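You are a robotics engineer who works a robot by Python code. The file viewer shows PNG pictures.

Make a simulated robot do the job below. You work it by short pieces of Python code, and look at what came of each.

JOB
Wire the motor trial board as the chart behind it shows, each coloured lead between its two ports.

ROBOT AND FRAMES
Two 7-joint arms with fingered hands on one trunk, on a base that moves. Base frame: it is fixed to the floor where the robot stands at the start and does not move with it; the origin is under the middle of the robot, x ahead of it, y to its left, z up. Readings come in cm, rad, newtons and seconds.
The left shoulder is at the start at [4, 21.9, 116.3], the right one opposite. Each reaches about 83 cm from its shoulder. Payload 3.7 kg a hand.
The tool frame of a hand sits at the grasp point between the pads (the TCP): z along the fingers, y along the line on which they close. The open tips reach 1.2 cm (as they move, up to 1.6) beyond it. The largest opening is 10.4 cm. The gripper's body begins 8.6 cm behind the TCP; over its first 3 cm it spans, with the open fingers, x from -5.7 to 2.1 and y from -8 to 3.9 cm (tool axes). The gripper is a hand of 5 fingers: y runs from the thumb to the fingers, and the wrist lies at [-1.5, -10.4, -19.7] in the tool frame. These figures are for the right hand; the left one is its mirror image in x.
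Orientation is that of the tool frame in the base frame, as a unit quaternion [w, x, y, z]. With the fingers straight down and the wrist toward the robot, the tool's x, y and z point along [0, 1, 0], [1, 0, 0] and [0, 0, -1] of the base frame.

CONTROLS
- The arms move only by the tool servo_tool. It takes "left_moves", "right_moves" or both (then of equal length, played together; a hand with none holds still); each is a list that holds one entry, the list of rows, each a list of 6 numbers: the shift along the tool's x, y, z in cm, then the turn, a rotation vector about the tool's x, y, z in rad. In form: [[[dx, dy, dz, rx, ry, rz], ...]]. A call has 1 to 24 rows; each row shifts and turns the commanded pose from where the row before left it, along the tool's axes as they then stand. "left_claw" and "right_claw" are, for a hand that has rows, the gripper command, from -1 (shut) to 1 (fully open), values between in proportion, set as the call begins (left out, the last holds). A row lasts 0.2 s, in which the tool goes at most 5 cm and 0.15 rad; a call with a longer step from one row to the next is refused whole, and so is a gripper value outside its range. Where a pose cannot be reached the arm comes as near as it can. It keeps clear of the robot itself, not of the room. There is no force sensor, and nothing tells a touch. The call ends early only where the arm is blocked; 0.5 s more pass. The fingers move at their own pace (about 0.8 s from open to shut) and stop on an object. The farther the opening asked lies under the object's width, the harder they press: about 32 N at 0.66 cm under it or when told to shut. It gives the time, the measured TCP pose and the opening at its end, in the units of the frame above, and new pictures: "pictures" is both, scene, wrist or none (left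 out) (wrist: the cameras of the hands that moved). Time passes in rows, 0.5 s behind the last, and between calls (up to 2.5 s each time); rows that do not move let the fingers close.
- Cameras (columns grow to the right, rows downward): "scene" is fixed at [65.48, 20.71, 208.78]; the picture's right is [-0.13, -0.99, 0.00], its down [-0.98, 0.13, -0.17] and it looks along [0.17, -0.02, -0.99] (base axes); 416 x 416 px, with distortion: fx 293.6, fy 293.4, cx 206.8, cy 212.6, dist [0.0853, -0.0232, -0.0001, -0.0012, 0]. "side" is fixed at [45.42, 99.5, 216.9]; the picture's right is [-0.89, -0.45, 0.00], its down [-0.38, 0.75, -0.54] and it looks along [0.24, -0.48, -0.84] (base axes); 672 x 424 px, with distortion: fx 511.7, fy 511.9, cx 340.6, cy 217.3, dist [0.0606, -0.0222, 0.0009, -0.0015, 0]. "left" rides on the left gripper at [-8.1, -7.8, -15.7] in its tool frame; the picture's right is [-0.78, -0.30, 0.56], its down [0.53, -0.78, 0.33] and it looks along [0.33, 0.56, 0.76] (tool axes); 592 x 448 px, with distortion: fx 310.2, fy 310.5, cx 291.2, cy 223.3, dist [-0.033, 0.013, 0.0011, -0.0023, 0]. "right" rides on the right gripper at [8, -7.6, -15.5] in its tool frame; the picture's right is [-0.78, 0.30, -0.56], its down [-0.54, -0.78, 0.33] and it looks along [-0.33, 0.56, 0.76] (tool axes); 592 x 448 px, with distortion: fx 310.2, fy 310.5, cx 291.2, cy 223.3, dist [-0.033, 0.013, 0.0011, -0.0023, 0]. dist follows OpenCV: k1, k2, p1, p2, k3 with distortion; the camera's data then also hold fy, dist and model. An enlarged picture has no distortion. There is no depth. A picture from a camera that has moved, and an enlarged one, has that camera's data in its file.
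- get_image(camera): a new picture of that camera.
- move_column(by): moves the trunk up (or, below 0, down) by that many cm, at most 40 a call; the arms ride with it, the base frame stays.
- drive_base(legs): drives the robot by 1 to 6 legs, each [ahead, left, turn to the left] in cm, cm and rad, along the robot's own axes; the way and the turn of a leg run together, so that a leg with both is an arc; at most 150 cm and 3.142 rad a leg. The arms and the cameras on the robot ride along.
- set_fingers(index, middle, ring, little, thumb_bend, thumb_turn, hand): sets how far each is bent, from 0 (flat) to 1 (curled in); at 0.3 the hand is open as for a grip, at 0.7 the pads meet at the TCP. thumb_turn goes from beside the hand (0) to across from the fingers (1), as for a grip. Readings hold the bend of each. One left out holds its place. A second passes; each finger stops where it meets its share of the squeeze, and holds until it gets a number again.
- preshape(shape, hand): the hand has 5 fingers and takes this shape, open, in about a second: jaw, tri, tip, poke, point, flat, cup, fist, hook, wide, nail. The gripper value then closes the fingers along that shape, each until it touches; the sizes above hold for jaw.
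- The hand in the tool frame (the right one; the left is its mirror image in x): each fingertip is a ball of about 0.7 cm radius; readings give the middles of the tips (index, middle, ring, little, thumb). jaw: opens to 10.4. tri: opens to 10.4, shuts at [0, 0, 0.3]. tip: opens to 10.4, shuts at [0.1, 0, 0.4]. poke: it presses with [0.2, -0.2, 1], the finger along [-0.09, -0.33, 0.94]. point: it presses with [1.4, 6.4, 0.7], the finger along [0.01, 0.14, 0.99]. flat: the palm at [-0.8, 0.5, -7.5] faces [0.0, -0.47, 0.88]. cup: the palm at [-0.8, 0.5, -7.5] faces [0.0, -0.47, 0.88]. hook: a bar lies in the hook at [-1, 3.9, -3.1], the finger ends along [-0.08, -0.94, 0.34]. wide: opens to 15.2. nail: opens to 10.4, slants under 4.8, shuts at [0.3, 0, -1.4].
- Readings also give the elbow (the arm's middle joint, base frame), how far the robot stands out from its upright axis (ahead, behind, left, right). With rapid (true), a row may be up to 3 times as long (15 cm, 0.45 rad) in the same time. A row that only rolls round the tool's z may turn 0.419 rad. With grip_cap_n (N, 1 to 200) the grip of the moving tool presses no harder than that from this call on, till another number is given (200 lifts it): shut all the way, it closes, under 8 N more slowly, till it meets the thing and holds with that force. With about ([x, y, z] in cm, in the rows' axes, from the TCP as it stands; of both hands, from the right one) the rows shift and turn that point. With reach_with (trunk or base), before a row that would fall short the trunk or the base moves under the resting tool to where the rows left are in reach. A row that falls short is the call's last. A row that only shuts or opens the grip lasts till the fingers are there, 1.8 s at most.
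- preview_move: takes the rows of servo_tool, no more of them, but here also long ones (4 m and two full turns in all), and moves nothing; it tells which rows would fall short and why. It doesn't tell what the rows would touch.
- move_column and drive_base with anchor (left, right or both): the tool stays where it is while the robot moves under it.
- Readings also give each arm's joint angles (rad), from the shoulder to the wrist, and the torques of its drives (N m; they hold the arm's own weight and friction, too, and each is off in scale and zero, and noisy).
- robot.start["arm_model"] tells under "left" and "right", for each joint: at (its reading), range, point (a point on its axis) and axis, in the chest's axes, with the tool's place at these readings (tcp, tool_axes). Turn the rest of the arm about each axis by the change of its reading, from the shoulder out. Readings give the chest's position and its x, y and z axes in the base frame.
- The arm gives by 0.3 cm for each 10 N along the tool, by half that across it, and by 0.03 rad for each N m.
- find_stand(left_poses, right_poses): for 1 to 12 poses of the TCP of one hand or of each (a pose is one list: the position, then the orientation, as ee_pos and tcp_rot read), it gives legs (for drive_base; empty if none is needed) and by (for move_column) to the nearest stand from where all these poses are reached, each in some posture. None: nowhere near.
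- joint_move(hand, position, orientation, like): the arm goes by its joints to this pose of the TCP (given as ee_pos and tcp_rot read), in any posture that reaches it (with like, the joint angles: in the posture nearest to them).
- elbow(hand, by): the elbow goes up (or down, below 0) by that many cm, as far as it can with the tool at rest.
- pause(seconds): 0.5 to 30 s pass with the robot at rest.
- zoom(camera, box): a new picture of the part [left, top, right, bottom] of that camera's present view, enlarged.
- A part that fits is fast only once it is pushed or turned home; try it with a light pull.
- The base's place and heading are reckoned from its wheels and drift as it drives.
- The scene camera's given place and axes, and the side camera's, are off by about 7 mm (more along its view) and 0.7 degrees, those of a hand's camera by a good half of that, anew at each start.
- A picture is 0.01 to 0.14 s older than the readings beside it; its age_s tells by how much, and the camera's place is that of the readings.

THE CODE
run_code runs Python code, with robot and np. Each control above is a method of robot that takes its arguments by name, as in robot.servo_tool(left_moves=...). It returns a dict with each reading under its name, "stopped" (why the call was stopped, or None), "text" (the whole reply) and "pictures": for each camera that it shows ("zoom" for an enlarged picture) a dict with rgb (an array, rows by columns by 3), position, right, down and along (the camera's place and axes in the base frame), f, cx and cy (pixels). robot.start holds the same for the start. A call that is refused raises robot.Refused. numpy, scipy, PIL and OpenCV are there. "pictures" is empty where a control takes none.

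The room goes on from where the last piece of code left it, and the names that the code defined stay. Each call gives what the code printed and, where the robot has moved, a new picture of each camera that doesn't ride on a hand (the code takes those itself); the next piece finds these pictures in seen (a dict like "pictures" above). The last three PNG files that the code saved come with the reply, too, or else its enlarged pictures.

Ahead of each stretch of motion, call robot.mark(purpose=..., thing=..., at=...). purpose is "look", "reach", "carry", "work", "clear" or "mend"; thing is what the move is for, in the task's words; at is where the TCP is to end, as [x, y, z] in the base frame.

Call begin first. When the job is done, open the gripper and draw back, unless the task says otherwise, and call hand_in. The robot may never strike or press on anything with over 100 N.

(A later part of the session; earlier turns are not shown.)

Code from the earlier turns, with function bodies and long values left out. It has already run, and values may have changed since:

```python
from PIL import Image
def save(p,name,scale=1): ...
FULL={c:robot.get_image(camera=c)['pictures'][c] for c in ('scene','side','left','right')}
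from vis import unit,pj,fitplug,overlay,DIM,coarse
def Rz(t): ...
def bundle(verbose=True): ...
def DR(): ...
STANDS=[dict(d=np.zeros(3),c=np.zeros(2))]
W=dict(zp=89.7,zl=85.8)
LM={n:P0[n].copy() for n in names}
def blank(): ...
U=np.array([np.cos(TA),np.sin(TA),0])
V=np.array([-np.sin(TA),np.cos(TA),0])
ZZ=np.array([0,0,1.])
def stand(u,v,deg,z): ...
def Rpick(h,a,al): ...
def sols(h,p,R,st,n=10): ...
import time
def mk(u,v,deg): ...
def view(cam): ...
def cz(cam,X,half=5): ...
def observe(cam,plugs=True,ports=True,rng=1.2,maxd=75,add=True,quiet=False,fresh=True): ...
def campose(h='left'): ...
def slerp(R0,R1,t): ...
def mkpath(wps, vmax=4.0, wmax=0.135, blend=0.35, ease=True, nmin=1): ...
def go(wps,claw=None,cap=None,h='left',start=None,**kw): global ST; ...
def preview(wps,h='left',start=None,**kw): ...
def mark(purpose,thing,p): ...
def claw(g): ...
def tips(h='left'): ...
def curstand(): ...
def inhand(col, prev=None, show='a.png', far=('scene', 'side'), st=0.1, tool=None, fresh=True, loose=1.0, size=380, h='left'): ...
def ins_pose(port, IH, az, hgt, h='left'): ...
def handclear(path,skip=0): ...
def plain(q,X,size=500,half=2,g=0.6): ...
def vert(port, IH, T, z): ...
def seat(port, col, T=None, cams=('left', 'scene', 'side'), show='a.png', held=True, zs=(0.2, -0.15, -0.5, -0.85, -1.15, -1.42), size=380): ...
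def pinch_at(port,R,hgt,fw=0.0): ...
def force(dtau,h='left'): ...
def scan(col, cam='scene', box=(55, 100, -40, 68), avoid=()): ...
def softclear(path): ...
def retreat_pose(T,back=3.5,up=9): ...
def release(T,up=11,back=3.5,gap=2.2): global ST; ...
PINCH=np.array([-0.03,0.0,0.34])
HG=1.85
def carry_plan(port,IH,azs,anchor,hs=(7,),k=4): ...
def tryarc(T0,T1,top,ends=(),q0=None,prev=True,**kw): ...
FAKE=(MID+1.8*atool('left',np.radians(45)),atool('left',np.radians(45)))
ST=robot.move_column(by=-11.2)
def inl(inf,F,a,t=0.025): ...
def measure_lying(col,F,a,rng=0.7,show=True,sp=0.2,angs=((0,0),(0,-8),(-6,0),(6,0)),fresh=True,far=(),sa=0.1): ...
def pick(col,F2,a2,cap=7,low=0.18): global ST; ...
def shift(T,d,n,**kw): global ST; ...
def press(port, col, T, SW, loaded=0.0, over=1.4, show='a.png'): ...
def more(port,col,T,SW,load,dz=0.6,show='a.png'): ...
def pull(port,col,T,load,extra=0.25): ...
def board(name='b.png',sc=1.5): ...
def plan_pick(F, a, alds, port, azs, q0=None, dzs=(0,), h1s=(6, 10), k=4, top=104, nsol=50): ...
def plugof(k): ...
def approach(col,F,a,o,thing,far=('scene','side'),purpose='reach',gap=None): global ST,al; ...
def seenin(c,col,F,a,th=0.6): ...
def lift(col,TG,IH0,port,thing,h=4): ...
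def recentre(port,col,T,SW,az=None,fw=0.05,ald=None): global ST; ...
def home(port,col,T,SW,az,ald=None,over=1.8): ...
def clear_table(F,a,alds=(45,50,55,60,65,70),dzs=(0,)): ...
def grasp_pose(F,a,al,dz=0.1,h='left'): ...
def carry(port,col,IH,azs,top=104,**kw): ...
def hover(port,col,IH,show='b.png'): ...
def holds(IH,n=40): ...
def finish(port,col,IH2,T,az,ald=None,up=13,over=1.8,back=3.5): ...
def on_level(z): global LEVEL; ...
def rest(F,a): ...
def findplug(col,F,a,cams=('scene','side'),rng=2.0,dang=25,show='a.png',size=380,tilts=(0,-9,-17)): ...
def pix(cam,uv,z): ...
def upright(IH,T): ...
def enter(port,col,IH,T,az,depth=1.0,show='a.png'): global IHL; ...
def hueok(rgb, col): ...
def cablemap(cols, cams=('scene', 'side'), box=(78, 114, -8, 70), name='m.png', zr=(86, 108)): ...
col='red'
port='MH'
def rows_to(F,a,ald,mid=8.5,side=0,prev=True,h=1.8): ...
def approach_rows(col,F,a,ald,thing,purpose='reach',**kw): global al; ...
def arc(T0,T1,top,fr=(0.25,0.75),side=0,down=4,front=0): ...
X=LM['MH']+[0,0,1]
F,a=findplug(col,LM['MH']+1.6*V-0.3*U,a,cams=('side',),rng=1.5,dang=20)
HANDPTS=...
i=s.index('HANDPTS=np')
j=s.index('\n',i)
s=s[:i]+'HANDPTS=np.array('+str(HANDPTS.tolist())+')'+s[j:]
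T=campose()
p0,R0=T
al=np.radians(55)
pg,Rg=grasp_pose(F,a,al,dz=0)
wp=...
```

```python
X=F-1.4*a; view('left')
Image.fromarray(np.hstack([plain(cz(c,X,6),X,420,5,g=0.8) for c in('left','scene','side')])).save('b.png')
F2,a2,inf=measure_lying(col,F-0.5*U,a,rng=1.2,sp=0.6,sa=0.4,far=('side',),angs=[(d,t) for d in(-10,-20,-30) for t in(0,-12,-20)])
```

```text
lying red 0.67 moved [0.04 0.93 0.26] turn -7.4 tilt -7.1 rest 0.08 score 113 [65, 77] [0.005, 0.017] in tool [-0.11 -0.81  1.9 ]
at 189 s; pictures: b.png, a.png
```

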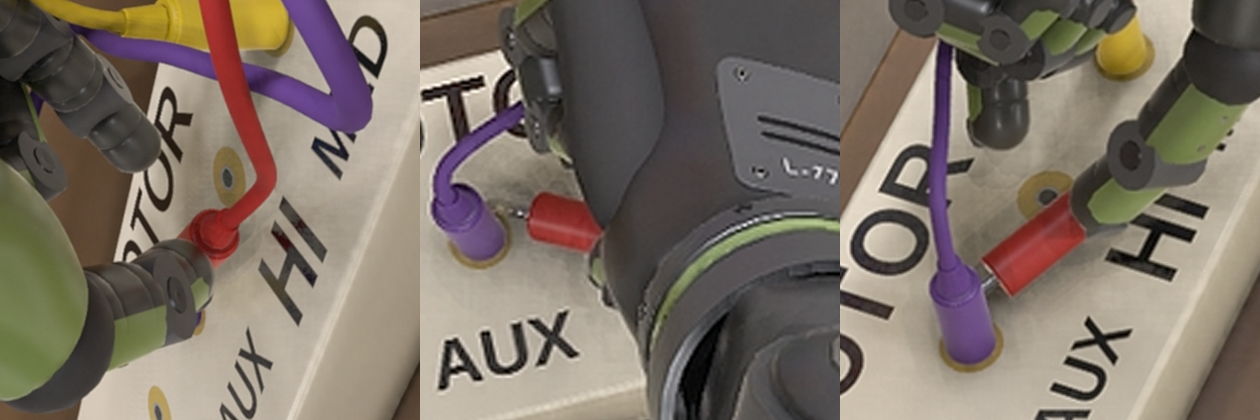

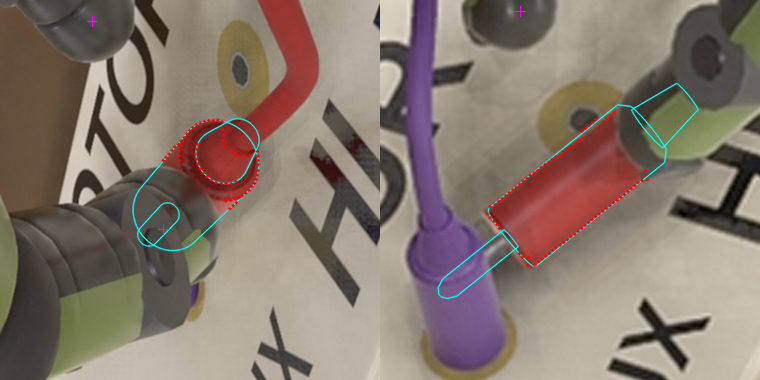

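```python
def pick(col,F2,a2,cap=7,far=True):
    global ST
    R=Rpick('left',a2,al); G=F2-HG*a2; zt=min(F2[2],F2[2]-2.76*a2[2]); G[2]=max(G[2]-0.2,zt-0.1); pg=G-R@PINCH; tq=np.array(ST['left_joint torques'])
    T=campose(); go([(pg+[0,0,max(0.9,min(1.2,T[0][2]-pg[2]-0.3))],R),(pg,R)] if np.linalg.norm((pg-T[0])[:2])>0.35 else [(pg,R)],start=T,vmax=0.8,blend=0.2)
    for it in range(2):
        fo=force(np.array(ST['left_joint torques'])-tq)
        F3,a3,inf=measure_lying(col,F2,a2,rng=0.4,show=False,sp=0.12,angs=((0,0),),sa=0.05,far=[c for c in('side','scene') if far and seenin(c,col,F2,a2,0.4)][:1]); T=campose()
        e=T[0]+T[1]@PINCH-(F3-HG*a3); n=unit(ZZ-a3*a3[2]); print('touch',fo,'tips over axis %.2f side %.2f along %.2f'%(e@n,e@T[1][:,1],e@a3))
        if it or e@n<0.14 or fo[2]>8 or inf['score']<35: break
        shift(T,[0,0,-min(0.35,e@n+0.03)],1)
    ST=robot.servo_tool(left_moves=[[[0]*6]],left_claw=-1,grip_cap_n=cap)
    return T,(T[1].T@(F3-T[0]),T[1].T@a3)
TG,IH0=pick(col,F2,a2)
IH=lift(col,TG,IH0,port,'red lead, second plug',h=2.5); save(FULL['left'],'b.png')
```

```text
go 5 rows; off [0.1  0.15 0.28] [-0.3  0.  -0.1] gap 2.15 q [-0.28, 2.17, -0.9, 1.37, -2.5, 0.03, -1.85]
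lying red 0.88 moved [-0.02 -0.15 -0.28] turn 1.4 tilt -4.4 rest -0.13 score 136 [105, 97] [0.008, 0.028] in tool [-0.27  0.03  0.45]
touch [0.9 0.1 1.1] tips over axis 0.24 side -0.03 along 0.11
lying red 0.88 moved [-0.1  -0.15 -0.22] turn 1.6 tilt -4.5 rest -0.07 score 127 [107, 105] [0.007, 0.029] in tool [-0.26 -0.01  0.46]
touch [3.5 0.3 2.9] tips over axis 0.23 side 0.01 along 0.10
go 2 rows; off [ 0.05  0.21 -0.44] [0.1 0.4 0. ] gap 0.0 q [-0.29, 2.23, -0.92, 1.38, -2.48, -0.01, -1.83]
inhand al 42.3 yaw -19.4 h 1.48 off -0.03 y 0.09 tip [ 1.76 -1.17  2.46] T [ 0.04 -0.01  0.02] ['left', 'side'] [28, 35] [0.014, 0.042] [0.06 0.09 0.09 0.02 0.04]
at 193 s; pictures: scene, side, a.png, b.png
```

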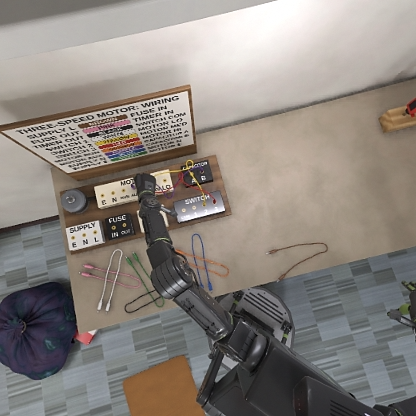

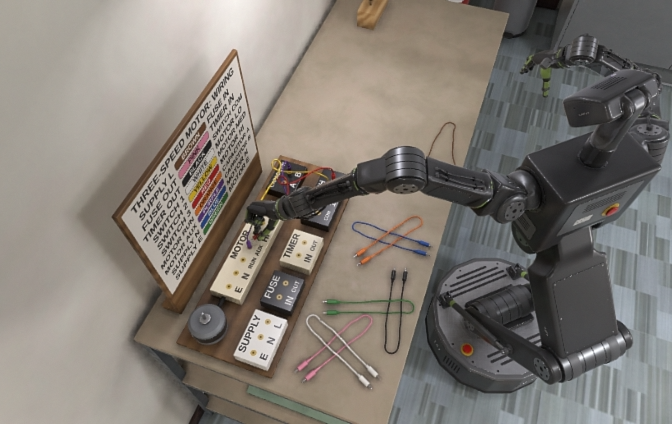

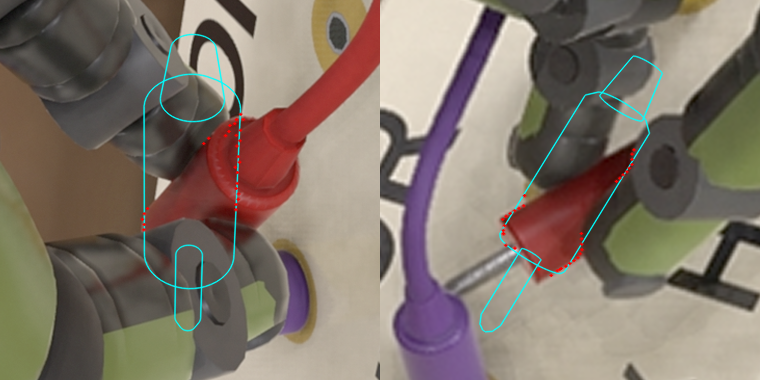

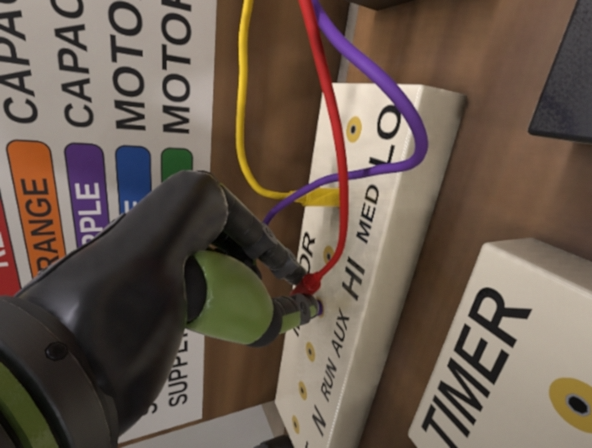

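```python
view('left'); X=LM['MH']+[0,0,1.5]
Image.fromarray(np.hstack([plain(cz(c,X,7),X,460,6,g=0.8) for c in('left','scene','side')])).save('a.png')
```

```text
at 193 s; pictures: a.png
```

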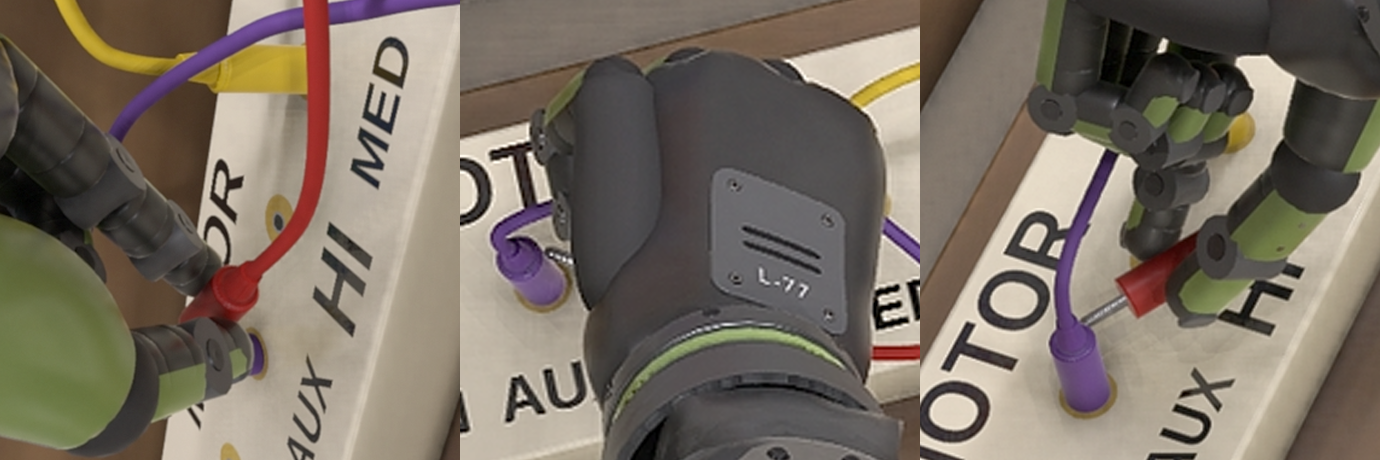

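```python
def inhand_wide(col,als=(45,55,65,75),yaws=(-10,0,10),offs=(0.3,0.6),**kw):
    best=None; ti,th=tips(); mid=(ti+th)/2; import io,contextlib
    for A in np.radians(als):
        for y in np.radians(yaws):
            for of in offs:
                a0=unit([np.sin(A),np.tan(y),np.cos(A)]); F0=mid+1.8*a0+of*np.array([-a0[2],0,a0[0]])
                with contextlib.redirect_stdout(io.StringIO()):
                    try: I=inhand(col,prev=(F0,a0),loose=5,fresh=False,show=None,far=())
                    except Exception: continue
                sc=inl(I[2],I[0],I[1],0.02)
                if best is None or sc>best[0]: best=(sc,I)
    print('wide score',best[0]); return inhand(col,prev=best[1],loose=4,fresh=False,**kw)
IH=inhand_wide(col,size=460); print(tips())
```

```text
wide score 77
inhand al 53.1 yaw 6.8 h 1.48 off -0.33 y -0.27 tip [ 2.05 -0.22  2.41] T [-0.07 -0.03 -0.02] ['left', 'side'] [95, 55] [0.008, 0.012] [0.05 0.06 0.09 0.01 0.02]
(array([-0.17,  0.4 ,  0.44]), array([ 0.  , -1.7 ,  0.36]))
at 193 s; pictures: a.png
```

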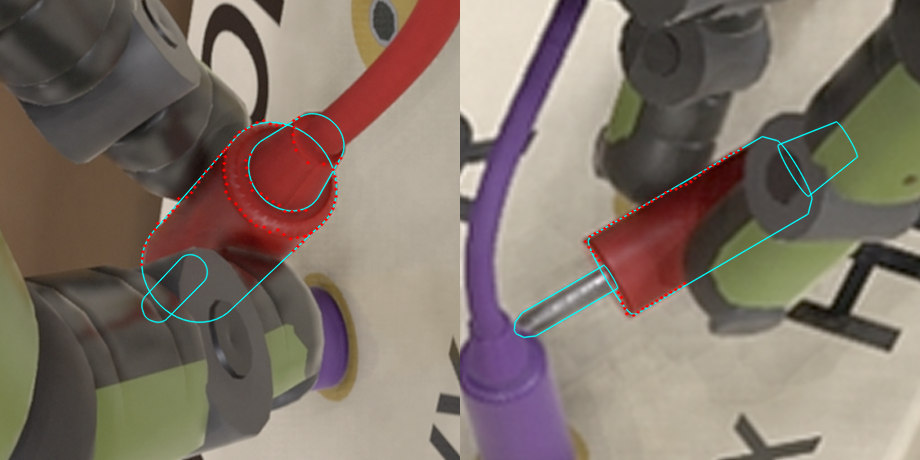

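```python
s=open('hand.py').read().replace("mid=(ti+th)/2*[1,0.6,1]+[0,0.1,0]","mid=(ti+th)/2*[1,0.9,1]+[0,0.1,0]"); open('hand.py','w').write(s); exec(s)
T=campose(); p0,R0=T; az=8; p1,R1=ins_pose(port,IH,az,0.8)
wp=[(p0-2.5*U+[0,0,1.2],slerp(R0,R1,0.04)),(p1-4*U+[0,0,1.0],slerp(R0,R1,0.85)),(p1-1.5*U+[0,0,0.3],R1),(p1,R1)]
path=mkpath([T]+wp,wmax=0.145); print(handclear(path,1).round(1),[round(float((p+R@(IH[0]+1.42*IH[1]))[2]-W['zp']),1) for p,R in path])
r=preview(wp+[ins_pose(port,IH,az,-2.9)],start=T); assert r['text'].startswith('every'),r['text']
go(wp,start=T,wmax=0.145); T,IH2=hover(port,col,IH); print(tips()); save(FULL['left'],'c.png')
```

```text
[2.4 3.1 3.5 3.9 4.  3.9 3.8 3.8 3.8 3.8 3.9 4.  4.1 4.3 4.5 4.3 3.6 2.8 2.1 1.3] [3.0, 3.2, 3.0, 2.9, 2.7, 2.5, 2.4, 2.2, 2.1, 2.0, 1.8, 1.8, 1.7, 1.7, 1.7, 1.6, 1.5, 1.3, 1.1, 0.8]
go 20 rows; off [-0.02  0.1   0.17] [-0.1 -0.3  0.3] gap 0.0 q [0.91, 1.76, -1.22, 1.53, -2.48, 1.31, -0.13]
inhand al 51.3 yaw 7.8 h 1.62 off -0.38 y -0.08 tip [ 2.04 -0.15  2.58] T [0.01 0.   0.  ] ['left', 'scene', 'side'] [95, 76, 83] [0.011, 0.025, 0.019] [0.03 0.03 0.03 0.01 0.01]
aim MH tip-port u 0.14 v 0.07 z 0.97  lean u 1.8 v 1.2
(array([-0.17,  0.4 ,  0.44]), array([ 0.  , -1.7 ,  0.36]))
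at 197 s; pictures: scene, side, b.png, c.png
```

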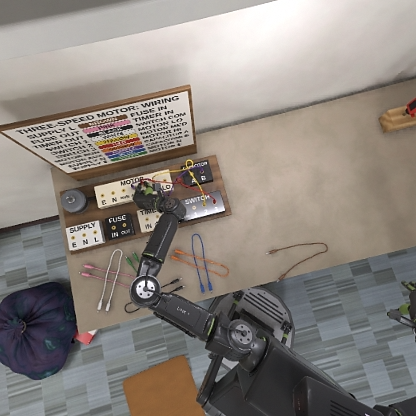

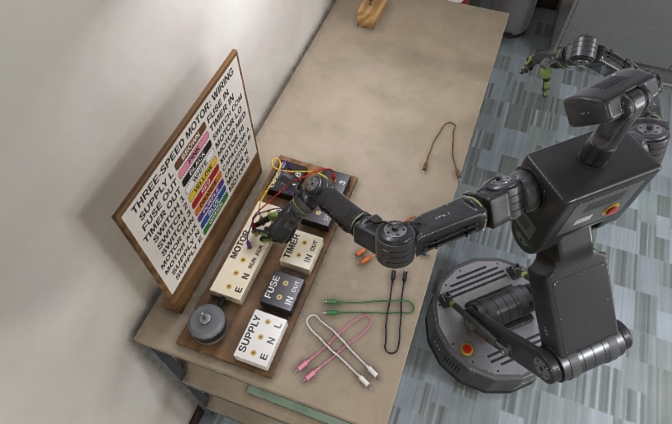

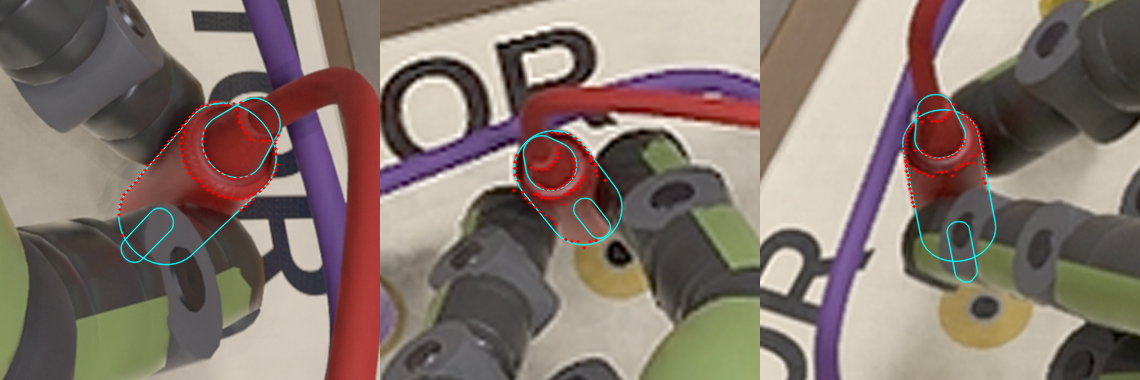

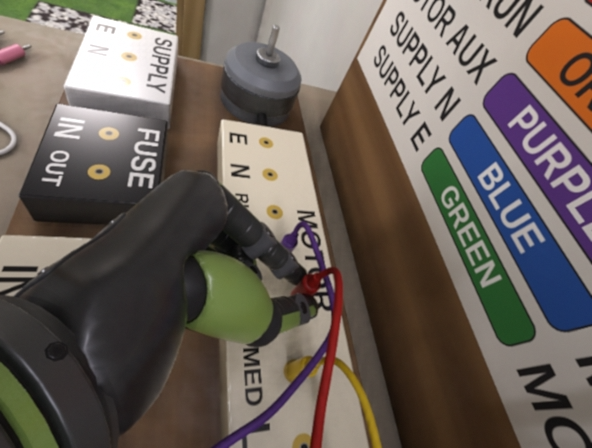

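```python
LEVEL=None
finish(port,col,IH2,T,az,ald=46,back=6); board('c.png')
```

```text
go 2 rows; off [ 0.15  0.04 -0.06] [0.2 0.1 0. ] gap 0.0 q [0.91, 1.76, -1.21, 1.52, -2.44, 1.3, -0.17]
inhand al 50.8 yaw 8.4 h 1.60 off -0.37 y -0.10 tip [ 2.01 -0.14  2.58] T [-0.    0.01  0.  ] ['left', 'scene', 'side'] [92, 75, 85] [0.013, 0.024, 0.017] [0.03 0.03 0.03 0.01 0.01]
aim MH tip-port u 0.03 v -0.03 z 0.46  lean u 0.2 v 0.8
go 4 rows; off [-0.07  0.17  0.07] [-0.  -0.3  0. ] gap 0.0 q [0.9, 1.75, -1.23, 1.51, -2.44, 1.29, -0.14]
seat MH red gap 1.05 tip u -0.03 v 0.01 lean u -0.2 v 1.4 score 164 [94, 77, 74] [0.011, 0.022, 0.02] sd 0.03
seat MH red gap 0.61 tip u -0.02 v 0.00 lean u -0.4 v -2.5 score 160 [96, 69, 71] [0.01, 0.016, 0.022] sd 0.03
force [-3.8 -3.2  8.1] pinch rel plug: fw -0.57 side 0.39 up -0.34
seat MH red gap 0.62 tip u -0.02 v -0.02 lean u -1.1 v 2.0 score 193 [102, 86, 106] [0.011, 0.02, 0.026] sd 0.02
open pinch rel plug: fw 0.10 side 0.06 up 0.11
seat MH red gap -0.00 tip u -0.03 v -0.06 lean u 1.5 v -2.7 score 130 [73, 66, 61] [0.008, 0.027, 0.018] sd 0.03
force [ 5.1 -0.7 17.3] load 1.07 pinch rel plug: fw 0.17 side -0.10 up -0.20
seat MH red gap -0.03 tip u -0.02 v -0.04 lean u 1.4 v -1.7 score 119 [68, 69, 53] [0.011, 0.024, 0.018] sd 0.03
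done ['CB', 'MA', 'MH', 'MM', 'W2', 'W3']
at 208 s; pictures: scene, side, b.png, a.png, c.png
```

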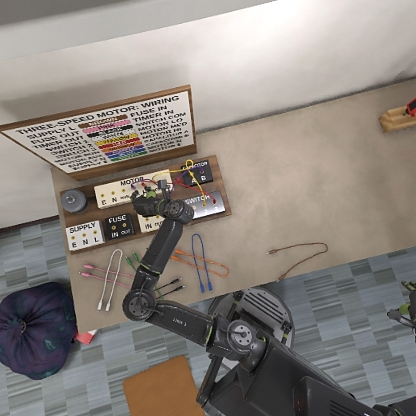

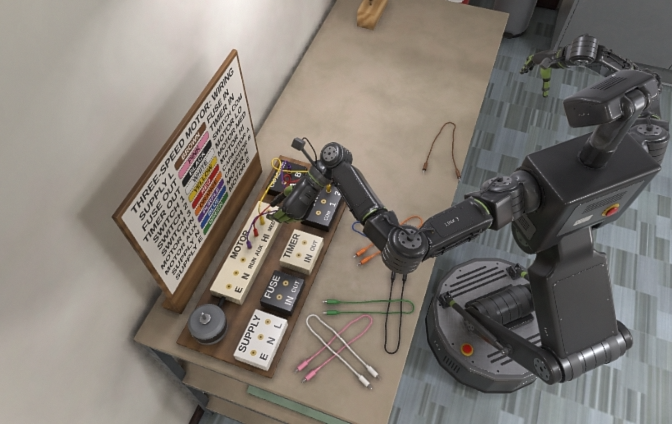

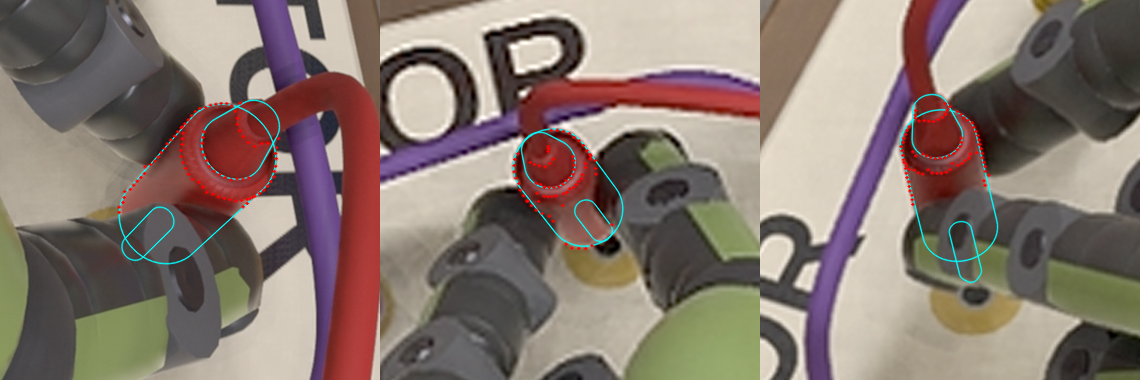

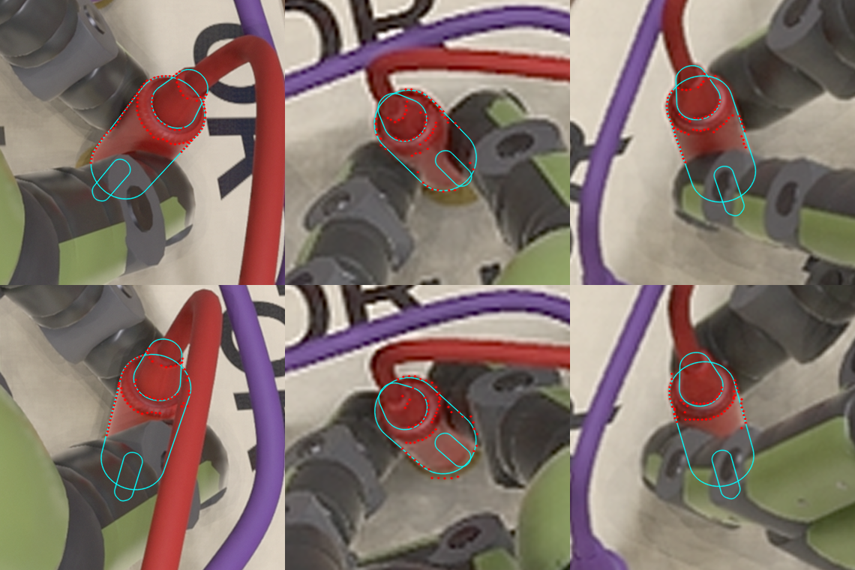

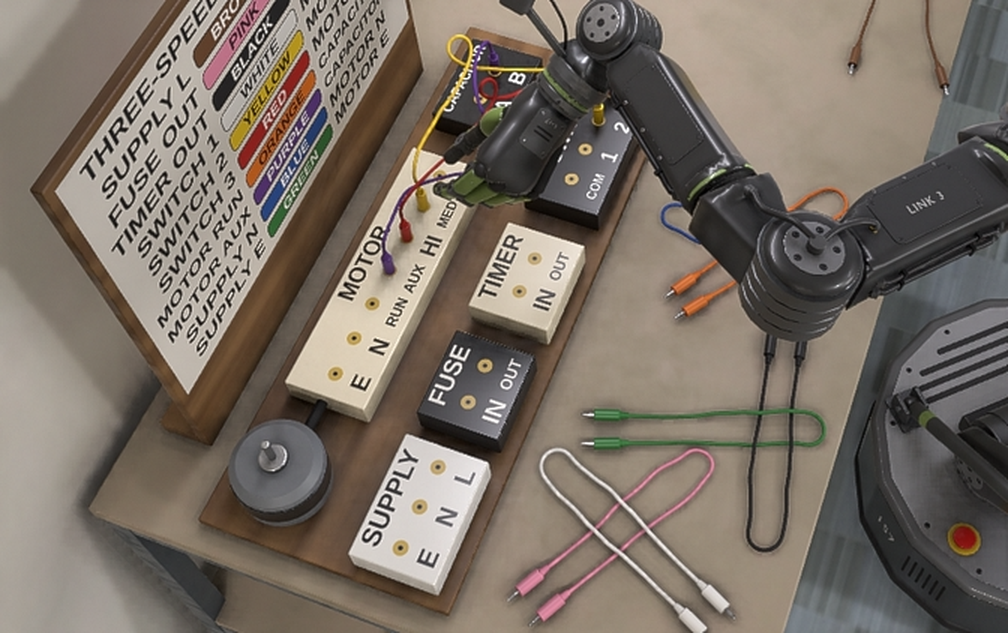

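```python
print(curstand(),ST['left_joint angles'])
for k,pt,azs in ((('green',0),'SE',(-30,-15,0,15)),(('green',1),'ME',(-30,-15,0,15)),(('orange',0),'CA',(0,15)),(('white',1),'W1',(0,15))):
    print(k); O=plan_pick(*plugof(k),(41,),pt,azs,dzs=(0,11),h1s=(5,10),k=3)
blank()
```

```text
(np.float64(24.528984382412734), np.float64(1.5450846147494088), np.float64(-0.70331997297384), np.float64(111.27)) [0.983, 1.866, -0.925, 1.719, -2.377, 1.695, -0.504]
('green', 0)
14.3 al 41 dz 11 h1 10 [0.9, 2.4, -2.2, 1.7, -2.1, -0.8, 2.7] L=41 rot=199 dev=9.4 sink=0.4 hc=4.9 ac=16.5 mg=0.03 over=0 top=117 soft=5.3 
     -> az 15 [1.8, 2.1, -2.2, 1.0, 0.6, -0.8, 2.5] e=0 mg=0.36 ac=11.6 n=27
14.8 al 41 dz 11 h1 5 [1.2, 2.5, -2.3, 1.7, 0.7, 0.6, -0.4] L=49 rot=213 dev=15.1 sink=0 hc=5 ac=16.1 mg=0.08 over=0 top=117 soft=10.2 
     -> az -15 [1.6, 2.1, -2.4, 0.9, 2.0, -0.1, 1.1] e=0 mg=0.17 ac=11.6 n=25
17.0 al 41 dz 11 h1 5 [1.1, 2.3, -2.4, 1.7, -2.1, -0.8, 2.6] L=44 rot=198 dev=9.7 sink=0 hc=1.7 ac=16.6 mg=0.03 over=0 top=117 soft=3.8 
     -> az 15 [1.8, 2.1, -2.2, 1.0, 0.6, -0.8, 2.5] e=0 mg=0.36 ac=11.6 n=27
('green', 1)
14.0 al 41 dz 11 h1 10 [0.8, 2.4, -2.2, 1.8, -2.1, -0.8, 2.6] L=39 rot=197 dev=9.5 sink=0.8 hc=4.2 ac=16.7 mg=0.05 over=0 top=117 soft=4.5 
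     -> az 0 [1.1, 1.6, -2.0, 0.9, 0.9, -0.6, 2.7] e=0 mg=0.29 ac=6.4 n=26
15.6 al 41 dz 11 h1 5 [1.3, 2.5, -2.3, 1.7, 0.6, 0.5, -0.4] L=47 rot=211 dev=14.4 sink=0 hc=5 ac=16.1 mg=0.08 over=0 top=117 soft=10.2 
     -> az -15 [-1.1, 1.8, -0.6, 0.9, 2.7, 0.1, 1.5] e=0 mg=0.08 ac=4.9 n=25
17.2 al 41 dz 11 h1 5 [1.0, 2.3, -2.3, 1.7, -2.1, -0.7, 2.5] L=42 rot=197 dev=9.3 sink=0 hc=1.4 ac=16.7 mg=0.06 over=0 top=117 soft=3.4 
     -> az 0 [1.1, 1.6, -2.0, 0.9, 0.9, -0.6, 2.7] e=0 mg=0.29 ac=6.4 n=26
('orange', 0)
('white', 1)
9.4 al 41 dz 0 h1 5 [0.9, 2.4, -1.8, 1.9, -2.1, 1.4, -1.8] L=48 rot=103 dev=5.8 sink=0 hc=4 ac=12.7 mg=0.16 over=0 top=106 soft=5.3 
     -> az 15 [-0.6, 2.2, 0.1, 1.9, -1.8, 1.6, 0.4] e=0 mg=0.4 ac=11.5 n=20
9.7 al 41 dz 11 h1 5 [1.0, 2.2, -2.1, 1.7, -2.1, 1.3, -1.6] L=53 rot=102 dev=7.5 sink=0 hc=5 ac=14.5 mg=0.34 over=0 top=117 soft=9.9 
     -> az 0 [0.4, 1.4, -0.9, 1.9, -2.6, 1.8, 0.1] e=0 mg=0.2 ac=11.7 n=19
9.8 al 41 dz 11 h1 10 [1.0, 2.3, -1.9, 1.8, -2.2, 1.4, -1.7] L=50 rot=103 dev=6.1 sink=0 hc=10 ac=17.4 mg=0.27 over=0 top=117 soft=12.3 
     -> az 0 [0.5, 1.4, -0.9, 1.9, -2.6, 1.8, 0.1] e=0 mg=0.21 ac=11.7 n=19
at 208 s; pictures: z.png
```

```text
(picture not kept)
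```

```python
def bestm(p,R,S,n=16,hs=(0,)):
    m=9
    for h in hs:
        o=sols('left',p+[0,0,h],R,S,n); o=[min(x[0],0.5 if x[1][3]>0.5 else x[1][3]-0.2) for x in o]; m=min(m,max(o+[-1]))
    return m
PK={k[0][:3]:plugof(k) for k in [('green',0),('orange',0),('white',1),('black',0),('blue',0),('pink',0),('brown',1)]}
PK.update(ora2=mk(81,20,155),whi2=mk(76,35,125),blu2=mk(76,36,-130),bro2=mk(78,29,-122),gre2=mk(76,45,170))
t=time.time()
for st in [(25,v,d,z) for z in(114,122) for d in(-10,-22,-35) for v in(5,15)]:
    S=stand(*st); s=''
    for k,(F,a) in PK.items():
        pg,Rg=grasp_pose(F,a,np.radians(55 if k[-1]=='2' else 41)); s+='%s %.2f '%(k,bestm(pg,Rg,S,hs=(0,5)))
    s+='| '
    for n in('SE','ME','MR','ML','CA','W1'): s+='%s %.2f '%(n,bestm(*ins_pose(n,FAKE,5,-2.5),S,8,hs=(0,6)))
    print(st,s.replace('-1.00',' -- '))
print(time.time()-t); blank()
```

```text
(25, 5, -10, 114) gre 0.49 ora 0.23 whi 0.16 bla 0.42 blu 0.06 pin 0.50 bro  --  ora2 0.08 whi2 0.26 blu2  --  bro2  --  gre2 0.22 | SE 0.50 ME 0.33 MR 0.33 ML 0.07 CA  --  W1 0.15 
(25, 15, -10, 114) gre 0.29 ora 0.26 whi 0.11 bla 0.50 blu 0.06 pin 0.46 bro  --  ora2  --  whi2 0.16 blu2  --  bro2  --  gre2 0.11 | SE 0.50 ME 0.33 MR 0.33 ML  --  CA  --  W1 0.22 
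(25, 5, -22, 114) gre 0.43 ora 0.07 whi 0.35 bla 0.50 blu 0.09 pin 0.50 bro  --  ora2 0.09 whi2 0.18 blu2 0.06 bro2 0.06 gre2 0.28 | SE 0.50 ME 0.33 MR 0.33 ML 0.33 CA 0.26 W1 0.20 
(25, 15, -22, 114) gre 0.19 ora 0.24 whi 0.21 bla 0.50 blu 0.10 pin 0.36 bro  --  ora2 0.06 whi2 0.18 blu2 0.07 bro2 0.06 gre2 0.21 | SE 0.38 ME 0.33 MR 0.33 ML 0.33 CA  --  W1 0.16 
(25, 5, -35, 114) gre 0.43 ora  --  whi 0.49 bla 0.50 blu 0.17 pin 0.50 bro  --  ora2 0.19 whi2 0.28 blu2 0.18 bro2 0.15 gre2 0.44 | SE 0.50 ME 0.33 MR 0.33 ML 0.29 CA 0.41 W1 0.12 
(25, 15, -35, 114) gre 0.15 ora 0.06 whi 0.33 bla 0.45 blu 0.18 pin 0.29 bro  --  ora2 0.10 whi2 0.09 blu2 0.15 bro2 0.12 gre2 0.34 | SE 0.13 ME 0.33 MR 0.33 ML 0.33 CA 0.28 W1 0.15 
(25, 5, -10, 122) gre 0.50 ora 0.35 whi 0.33 bla 0.50 blu 0.14 pin 0.50 bro  --  ora2 -0.05 whi2 0.21 blu2  --  bro2  --  gre2 0.32 | SE 0.50 ME  --  MR 0.16 ML  --  CA  --  W1 0.23 
(25, 15, -10, 122) gre 0.41 ora 0.27 whi 0.13 bla 0.50 blu 0.07 pin 0.50 bro  --  ora2  --  whi2 0.14 blu2  --  bro2  --  gre2 0.16 | SE 0.50 ME 0.16 MR  --  ML  --  CA  --  W1 0.21 
(25, 5, -22, 122) gre 0.50 ora 0.20 whi 0.39 bla 0.50 blu 0.18 pin 0.50 bro  --  ora2 0.14 whi2 0.27 blu2 0.08 bro2 0.06 gre2 0.38 | SE 0.50 ME 0.33 MR 0.33 ML 0.33 CA  --  W1 0.17 
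(25, 15, -22, 122) gre 0.31 ora 0.36 whi 0.14 bla 0.50 blu 0.18 pin 0.48 bro  --  ora2 0.14 whi2 0.27 blu2 0.10 bro2 0.10 gre2 0.25 | SE 0.23 ME 0.33 MR 0.33 ML  --  CA  --  W1 0.19 
(25, 5, -35, 122) gre 0.50 ora 0.07 whi 0.50 bla 0.50 blu 0.17 pin 0.50 bro  --  ora2 0.21 whi2 0.26 blu2 0.14 bro2 0.15 gre2 0.45 | SE 0.43 ME 0.33 MR 0.33 ML 0.30 CA 0.43 W1 0.19 
(25, 15, -35, 122) gre 0.28 ora 0.16 whi 0.31 bla 0.50 blu 0.21 pin 0.44 bro  --  ora2 0.11 whi2 0.21 blu2 0.16 bro2 0.18 gre2 0.36 | SE 0.50 ME 0.33 MR 0.33 ML 0.33 CA  --  W1 0.23 
25.966089248657227
at 208 s; pictures: z.png
```

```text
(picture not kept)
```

```python
del PK['bro'],PK['gre2'],PK['pin'],PK['bla']
for st in [(25.5,v,d,z) for z in(118,122.5) for d in(-24,-30) for v in(3,7,11)]:
    S=stand(*st); s=''
    for k,(F,a) in PK.items():
        pg,Rg=grasp_pose(F,a,np.radians(55 if k[-1]=='2' else 43)); s+='%s %.2f '%(k,bestm(pg,Rg,S,22,hs=(0,5)))
    s+='| '
    for n,az in(('ME',0),('ML',0),('CA',-15),('CA',0),('W1',0)): s+='%s %.2f '%(n,bestm(*ins_pose(n,FAKE,az,-2.5),S,8,hs=(0,6)))
    print(st,s.replace('-1.00',' -- '))
blank()
```

```text
(25.5, 3, -24, 118) gre 0.50 ora 0.07 whi 0.47 blu 0.15 ora2 0.14 whi2 0.19 blu2 0.20 bro2 0.09 | ME 0.34 ML 0.34 CA 0.33 CA 0.40 W1 0.17 
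(25.5, 7, -24, 118) gre 0.41 ora 0.11 whi 0.40 blu 0.16 ora2 0.16 whi2 0.14 blu2 0.16 bro2 0.10 | ME 0.34 ML 0.34 CA 0.41 CA 0.40 W1 0.14 
(25.5, 11, -24, 118) gre 0.31 ora 0.17 whi 0.28 blu 0.18 ora2 0.16 whi2 0.15 blu2 0.13 bro2 0.09 | ME 0.34 ML 0.34 CA 0.41 CA  --  W1 0.16 
(25.5, 3, -30, 118) gre 0.50 ora  --  whi 0.50 blu 0.13 ora2 0.18 whi2 0.24 blu2 0.16 bro2 0.07 | ME 0.34 ML 0.34 CA 0.40 CA 0.40 W1 0.13 
(25.5, 7, -30, 118) gre 0.41 ora  --  whi 0.48 blu 0.19 ora2 0.14 whi2 0.11 blu2 0.13 bro2 0.08 | ME 0.34 ML 0.34 CA 0.41 CA 0.40 W1 0.15 
(25.5, 11, -30, 118) gre 0.30 ora 0.09 whi 0.42 blu 0.17 ora2 0.13 whi2 0.10 blu2 0.15 bro2 0.10 | ME 0.34 ML 0.34 CA 0.41 CA 0.40 W1 0.19 
(25.5, 3, -24, 122.5) gre 0.50 ora 0.16 whi 0.36 blu 0.20 ora2 0.23 whi2 0.29 blu2 0.16 bro2 0.08 | ME 0.34 ML 0.34 CA 0.41 CA 0.40 W1 0.31 
(25.5, 7, -24, 122.5) gre 0.48 ora 0.19 whi 0.35 blu 0.18 ora2 0.12 whi2 0.27 blu2 0.15 bro2 0.12 | ME 0.34 ML 0.34 CA 0.41 CA 0.20 W1 0.24 
(25.5, 11, -24, 122.5) gre 0.39 ora 0.25 whi 0.34 blu 0.25 ora2 0.19 whi2 0.22 blu2 0.15 bro2 0.12 | ME 0.34 ML 0.34 CA 0.41 CA  --  W1 0.18 
(25.5, 3, -30, 122.5) gre 0.50 ora 0.10 whi 0.50 blu 0.18 ora2 0.20 whi2 0.26 blu2 0.13 bro2 0.14 | ME 0.34 ML 0.34 CA 0.41 CA 0.40 W1 0.28 
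(25.5, 7, -30, 122.5) gre 0.48 ora 0.13 whi 0.50 blu 0.20 ora2 0.16 whi2 0.30 blu2 0.11 bro2 0.12 | ME 0.34 ML 0.34 CA 0.41 CA 0.40 W1 0.27 
(25.5, 11, -30, 122.5) gre 0.38 ora 0.18 whi 0.32 blu 0.17 ora2 0.17 whi2 0.19 blu2 0.20 bro2 0.15 | ME 0.34 ML 0.34 CA 0.41 CA 0.29 W1 0.24
at 208 s; pictures: z.png
```

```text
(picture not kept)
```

```python
def drive_to(S,thing,at):
    global ST
    mark('reach',thing,at); S0=curstand()
    if S[3]-S0[3]>0.5: ST=robot.move_column(by=float(min(S[3]-S0[3],ST['trunk travel left (down, up)'][1]-0.3)))
    th=S[2]-S0[2]; d=Rz(-S0[2])[:2,:2]@(np.array(S[:2])-S0[:2]); A_=np.array([[np.sin(th),-(1-np.cos(th))],[1-np.cos(th),np.sin(th)]])/th; leg=np.linalg.solve(A_,d)
    D=DR(); ST=robot.drive_base(legs=[[float(leg[0]),float(leg[1]),float(th)]]); print(ST['stopped'],ST['robot x, y, heading'],ST['stands out'],ST['clock'])
    c=np.array(ST['robot x, y, heading'][:2]); w=D[0]@np.r_[c,0]+D[1]; STANDS.append(dict(d=np.r_[w[:2]-c,STANDS[-1]['d'][2]],c=c))
bundle(verbose=False)
k=('green',0); F,a=plugof(k)
drive_to(stand(25.5,7,-25,122.5),'green lead, first plug',F)
observe('left',rng=1.2,maxd=70); bundle(); print(curstand()); save(FULL['left'],'a.png')
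```

```text
None [24.39, 9.21, -0.309] [51.8, 29.7, 78.2, 51.1] 212.1
left [('SE', [-0.19, 0.01]), ('pink0', [-0.16, -0.02]), ('pink1', [-0.15, -0.02])]
scene [-0.337 -0.464  0.8    0.05  -0.138  0.185] sd [0.146 0.179 0.113 0.079 0.061 0.088] rms 0.009
side [ 0.413 -0.016 -0.438  0.05   0.004 -0.06 ] sd [0.183 0.139 0.164 0.044 0.065 0.077] rms 0.011
left [ 0.065 -0.208 -0.726 -0.231 -0.121  0.459] sd [0.024 0.027 0.038 0.034 0.04  0.041] rms 0.01
right [-0.291  0.156 -0.798 -0.015 -0.268  0.221] sd [0.161 0.15  0.136 0.16  0.162 0.141] rms 0.019
{'zp': np.float64(90.46944385717191), 'zl': np.float64(86.47844295463996)} [0.039 0.043] stand [0.424 0.221 0.004] [0.237 0.226 0.003]
(np.float64(24.47017066117555), np.float64(9.9849829520966), np.float64(-0.3053118348076351), np.float64(122.63))
at 212 s; pictures: scene, side, a.png
```

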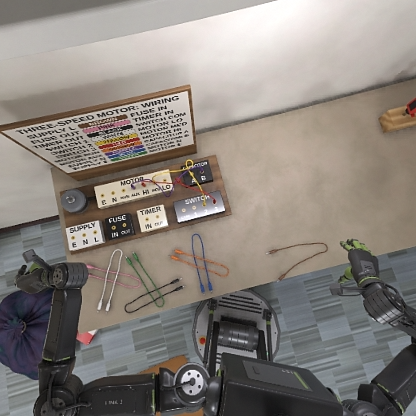

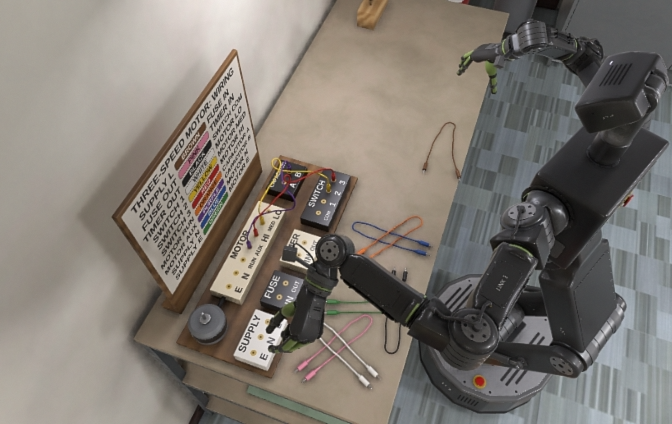

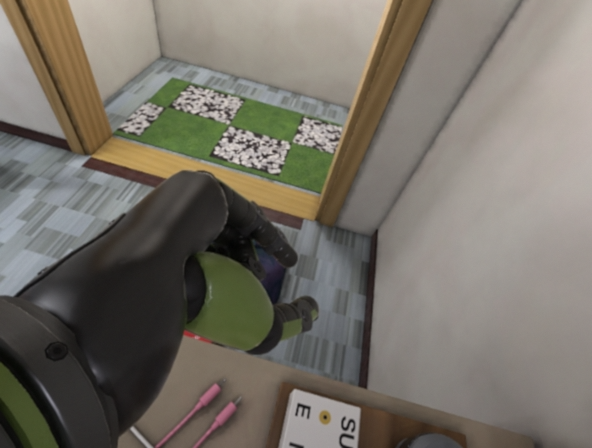

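```python
col='green'; port='SE'; F,a=findplug(col,*plugof((col,0)),rng=0.8,dang=8,show='a.png')
O=plan_pick(F,a,(41,),port,(-60,-45,-30,-10),h1s=(6,10),k=4,top=100,nsol=80); rows_to(F,a,41)
```

```text
plug green u,v [78.4 44. ] rest -0.04 az 21 tilt 0.0 [0.94, 0.93] [75, 114] [0.008, 0.005]
10.3 al 41 dz 0 h1 10 [1.0, 2.1, -1.7, 2.1, -1.5, -0.2, 1.9] L=33 rot=185 dev=6 sink=0 hc=9.4 ac=18.5 mg=0.4 over=0 top=117 soft=21.5 
     -> az -30 [1.0, 1.7, -1.7, 1.2, 0.3, -0.1, 2.7] e=0 mg=0.29 ac=11.6 n=23
10.6 al 41 dz 0 h1 6 [1.4, 2.1, -2.1, 2.1, -1.3, -0.1, 1.5] L=35 rot=184 dev=5 sink=0 hc=6 ac=18.6 mg=0.17 over=0 top=117 soft=21.8 
     -> az -60 [0.9, 1.4, -1.8, 0.6, 0.4, 0.7, 2.5] e=0 mg=0.54 ac=11.5 n=21
10.7 al 41 dz 0 h1 6 [0.6, 2.0, -1.6, 2.1, -1.4, -0.5, 1.9] L=38 rot=187 dev=7.4 sink=0 hc=6 ac=19 mg=0.46 over=0 top=117 soft=19 
     -> az -30 [0.9, 1.7, -1.7, 1.2, 0.3, -0.1, 2.7] e=0 mg=0.26 ac=11.6 n=23
10.8 al 41 dz 0 h1 10 [1.3, 2.1, -1.9, 2.1, -0.9, -0.0, 1.2] L=33 rot=185 dev=4.4 sink=0 hc=10 ac=18.4 mg=0.09 over=0 top=117 soft=21.3 
     -> az -60 [0.6, 1.4, -1.4, 0.6, 0.2, 0.7, 2.5] e=0 mg=0.48 ac=11.5 n=21
41 25 0.0 [ 1.86  2.12 -2.48  1.92 -1.09  0.    1.15] soft 22.9 hard 0.7 every row is in reach
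at 212 s; pictures: scene, side, a.png
```

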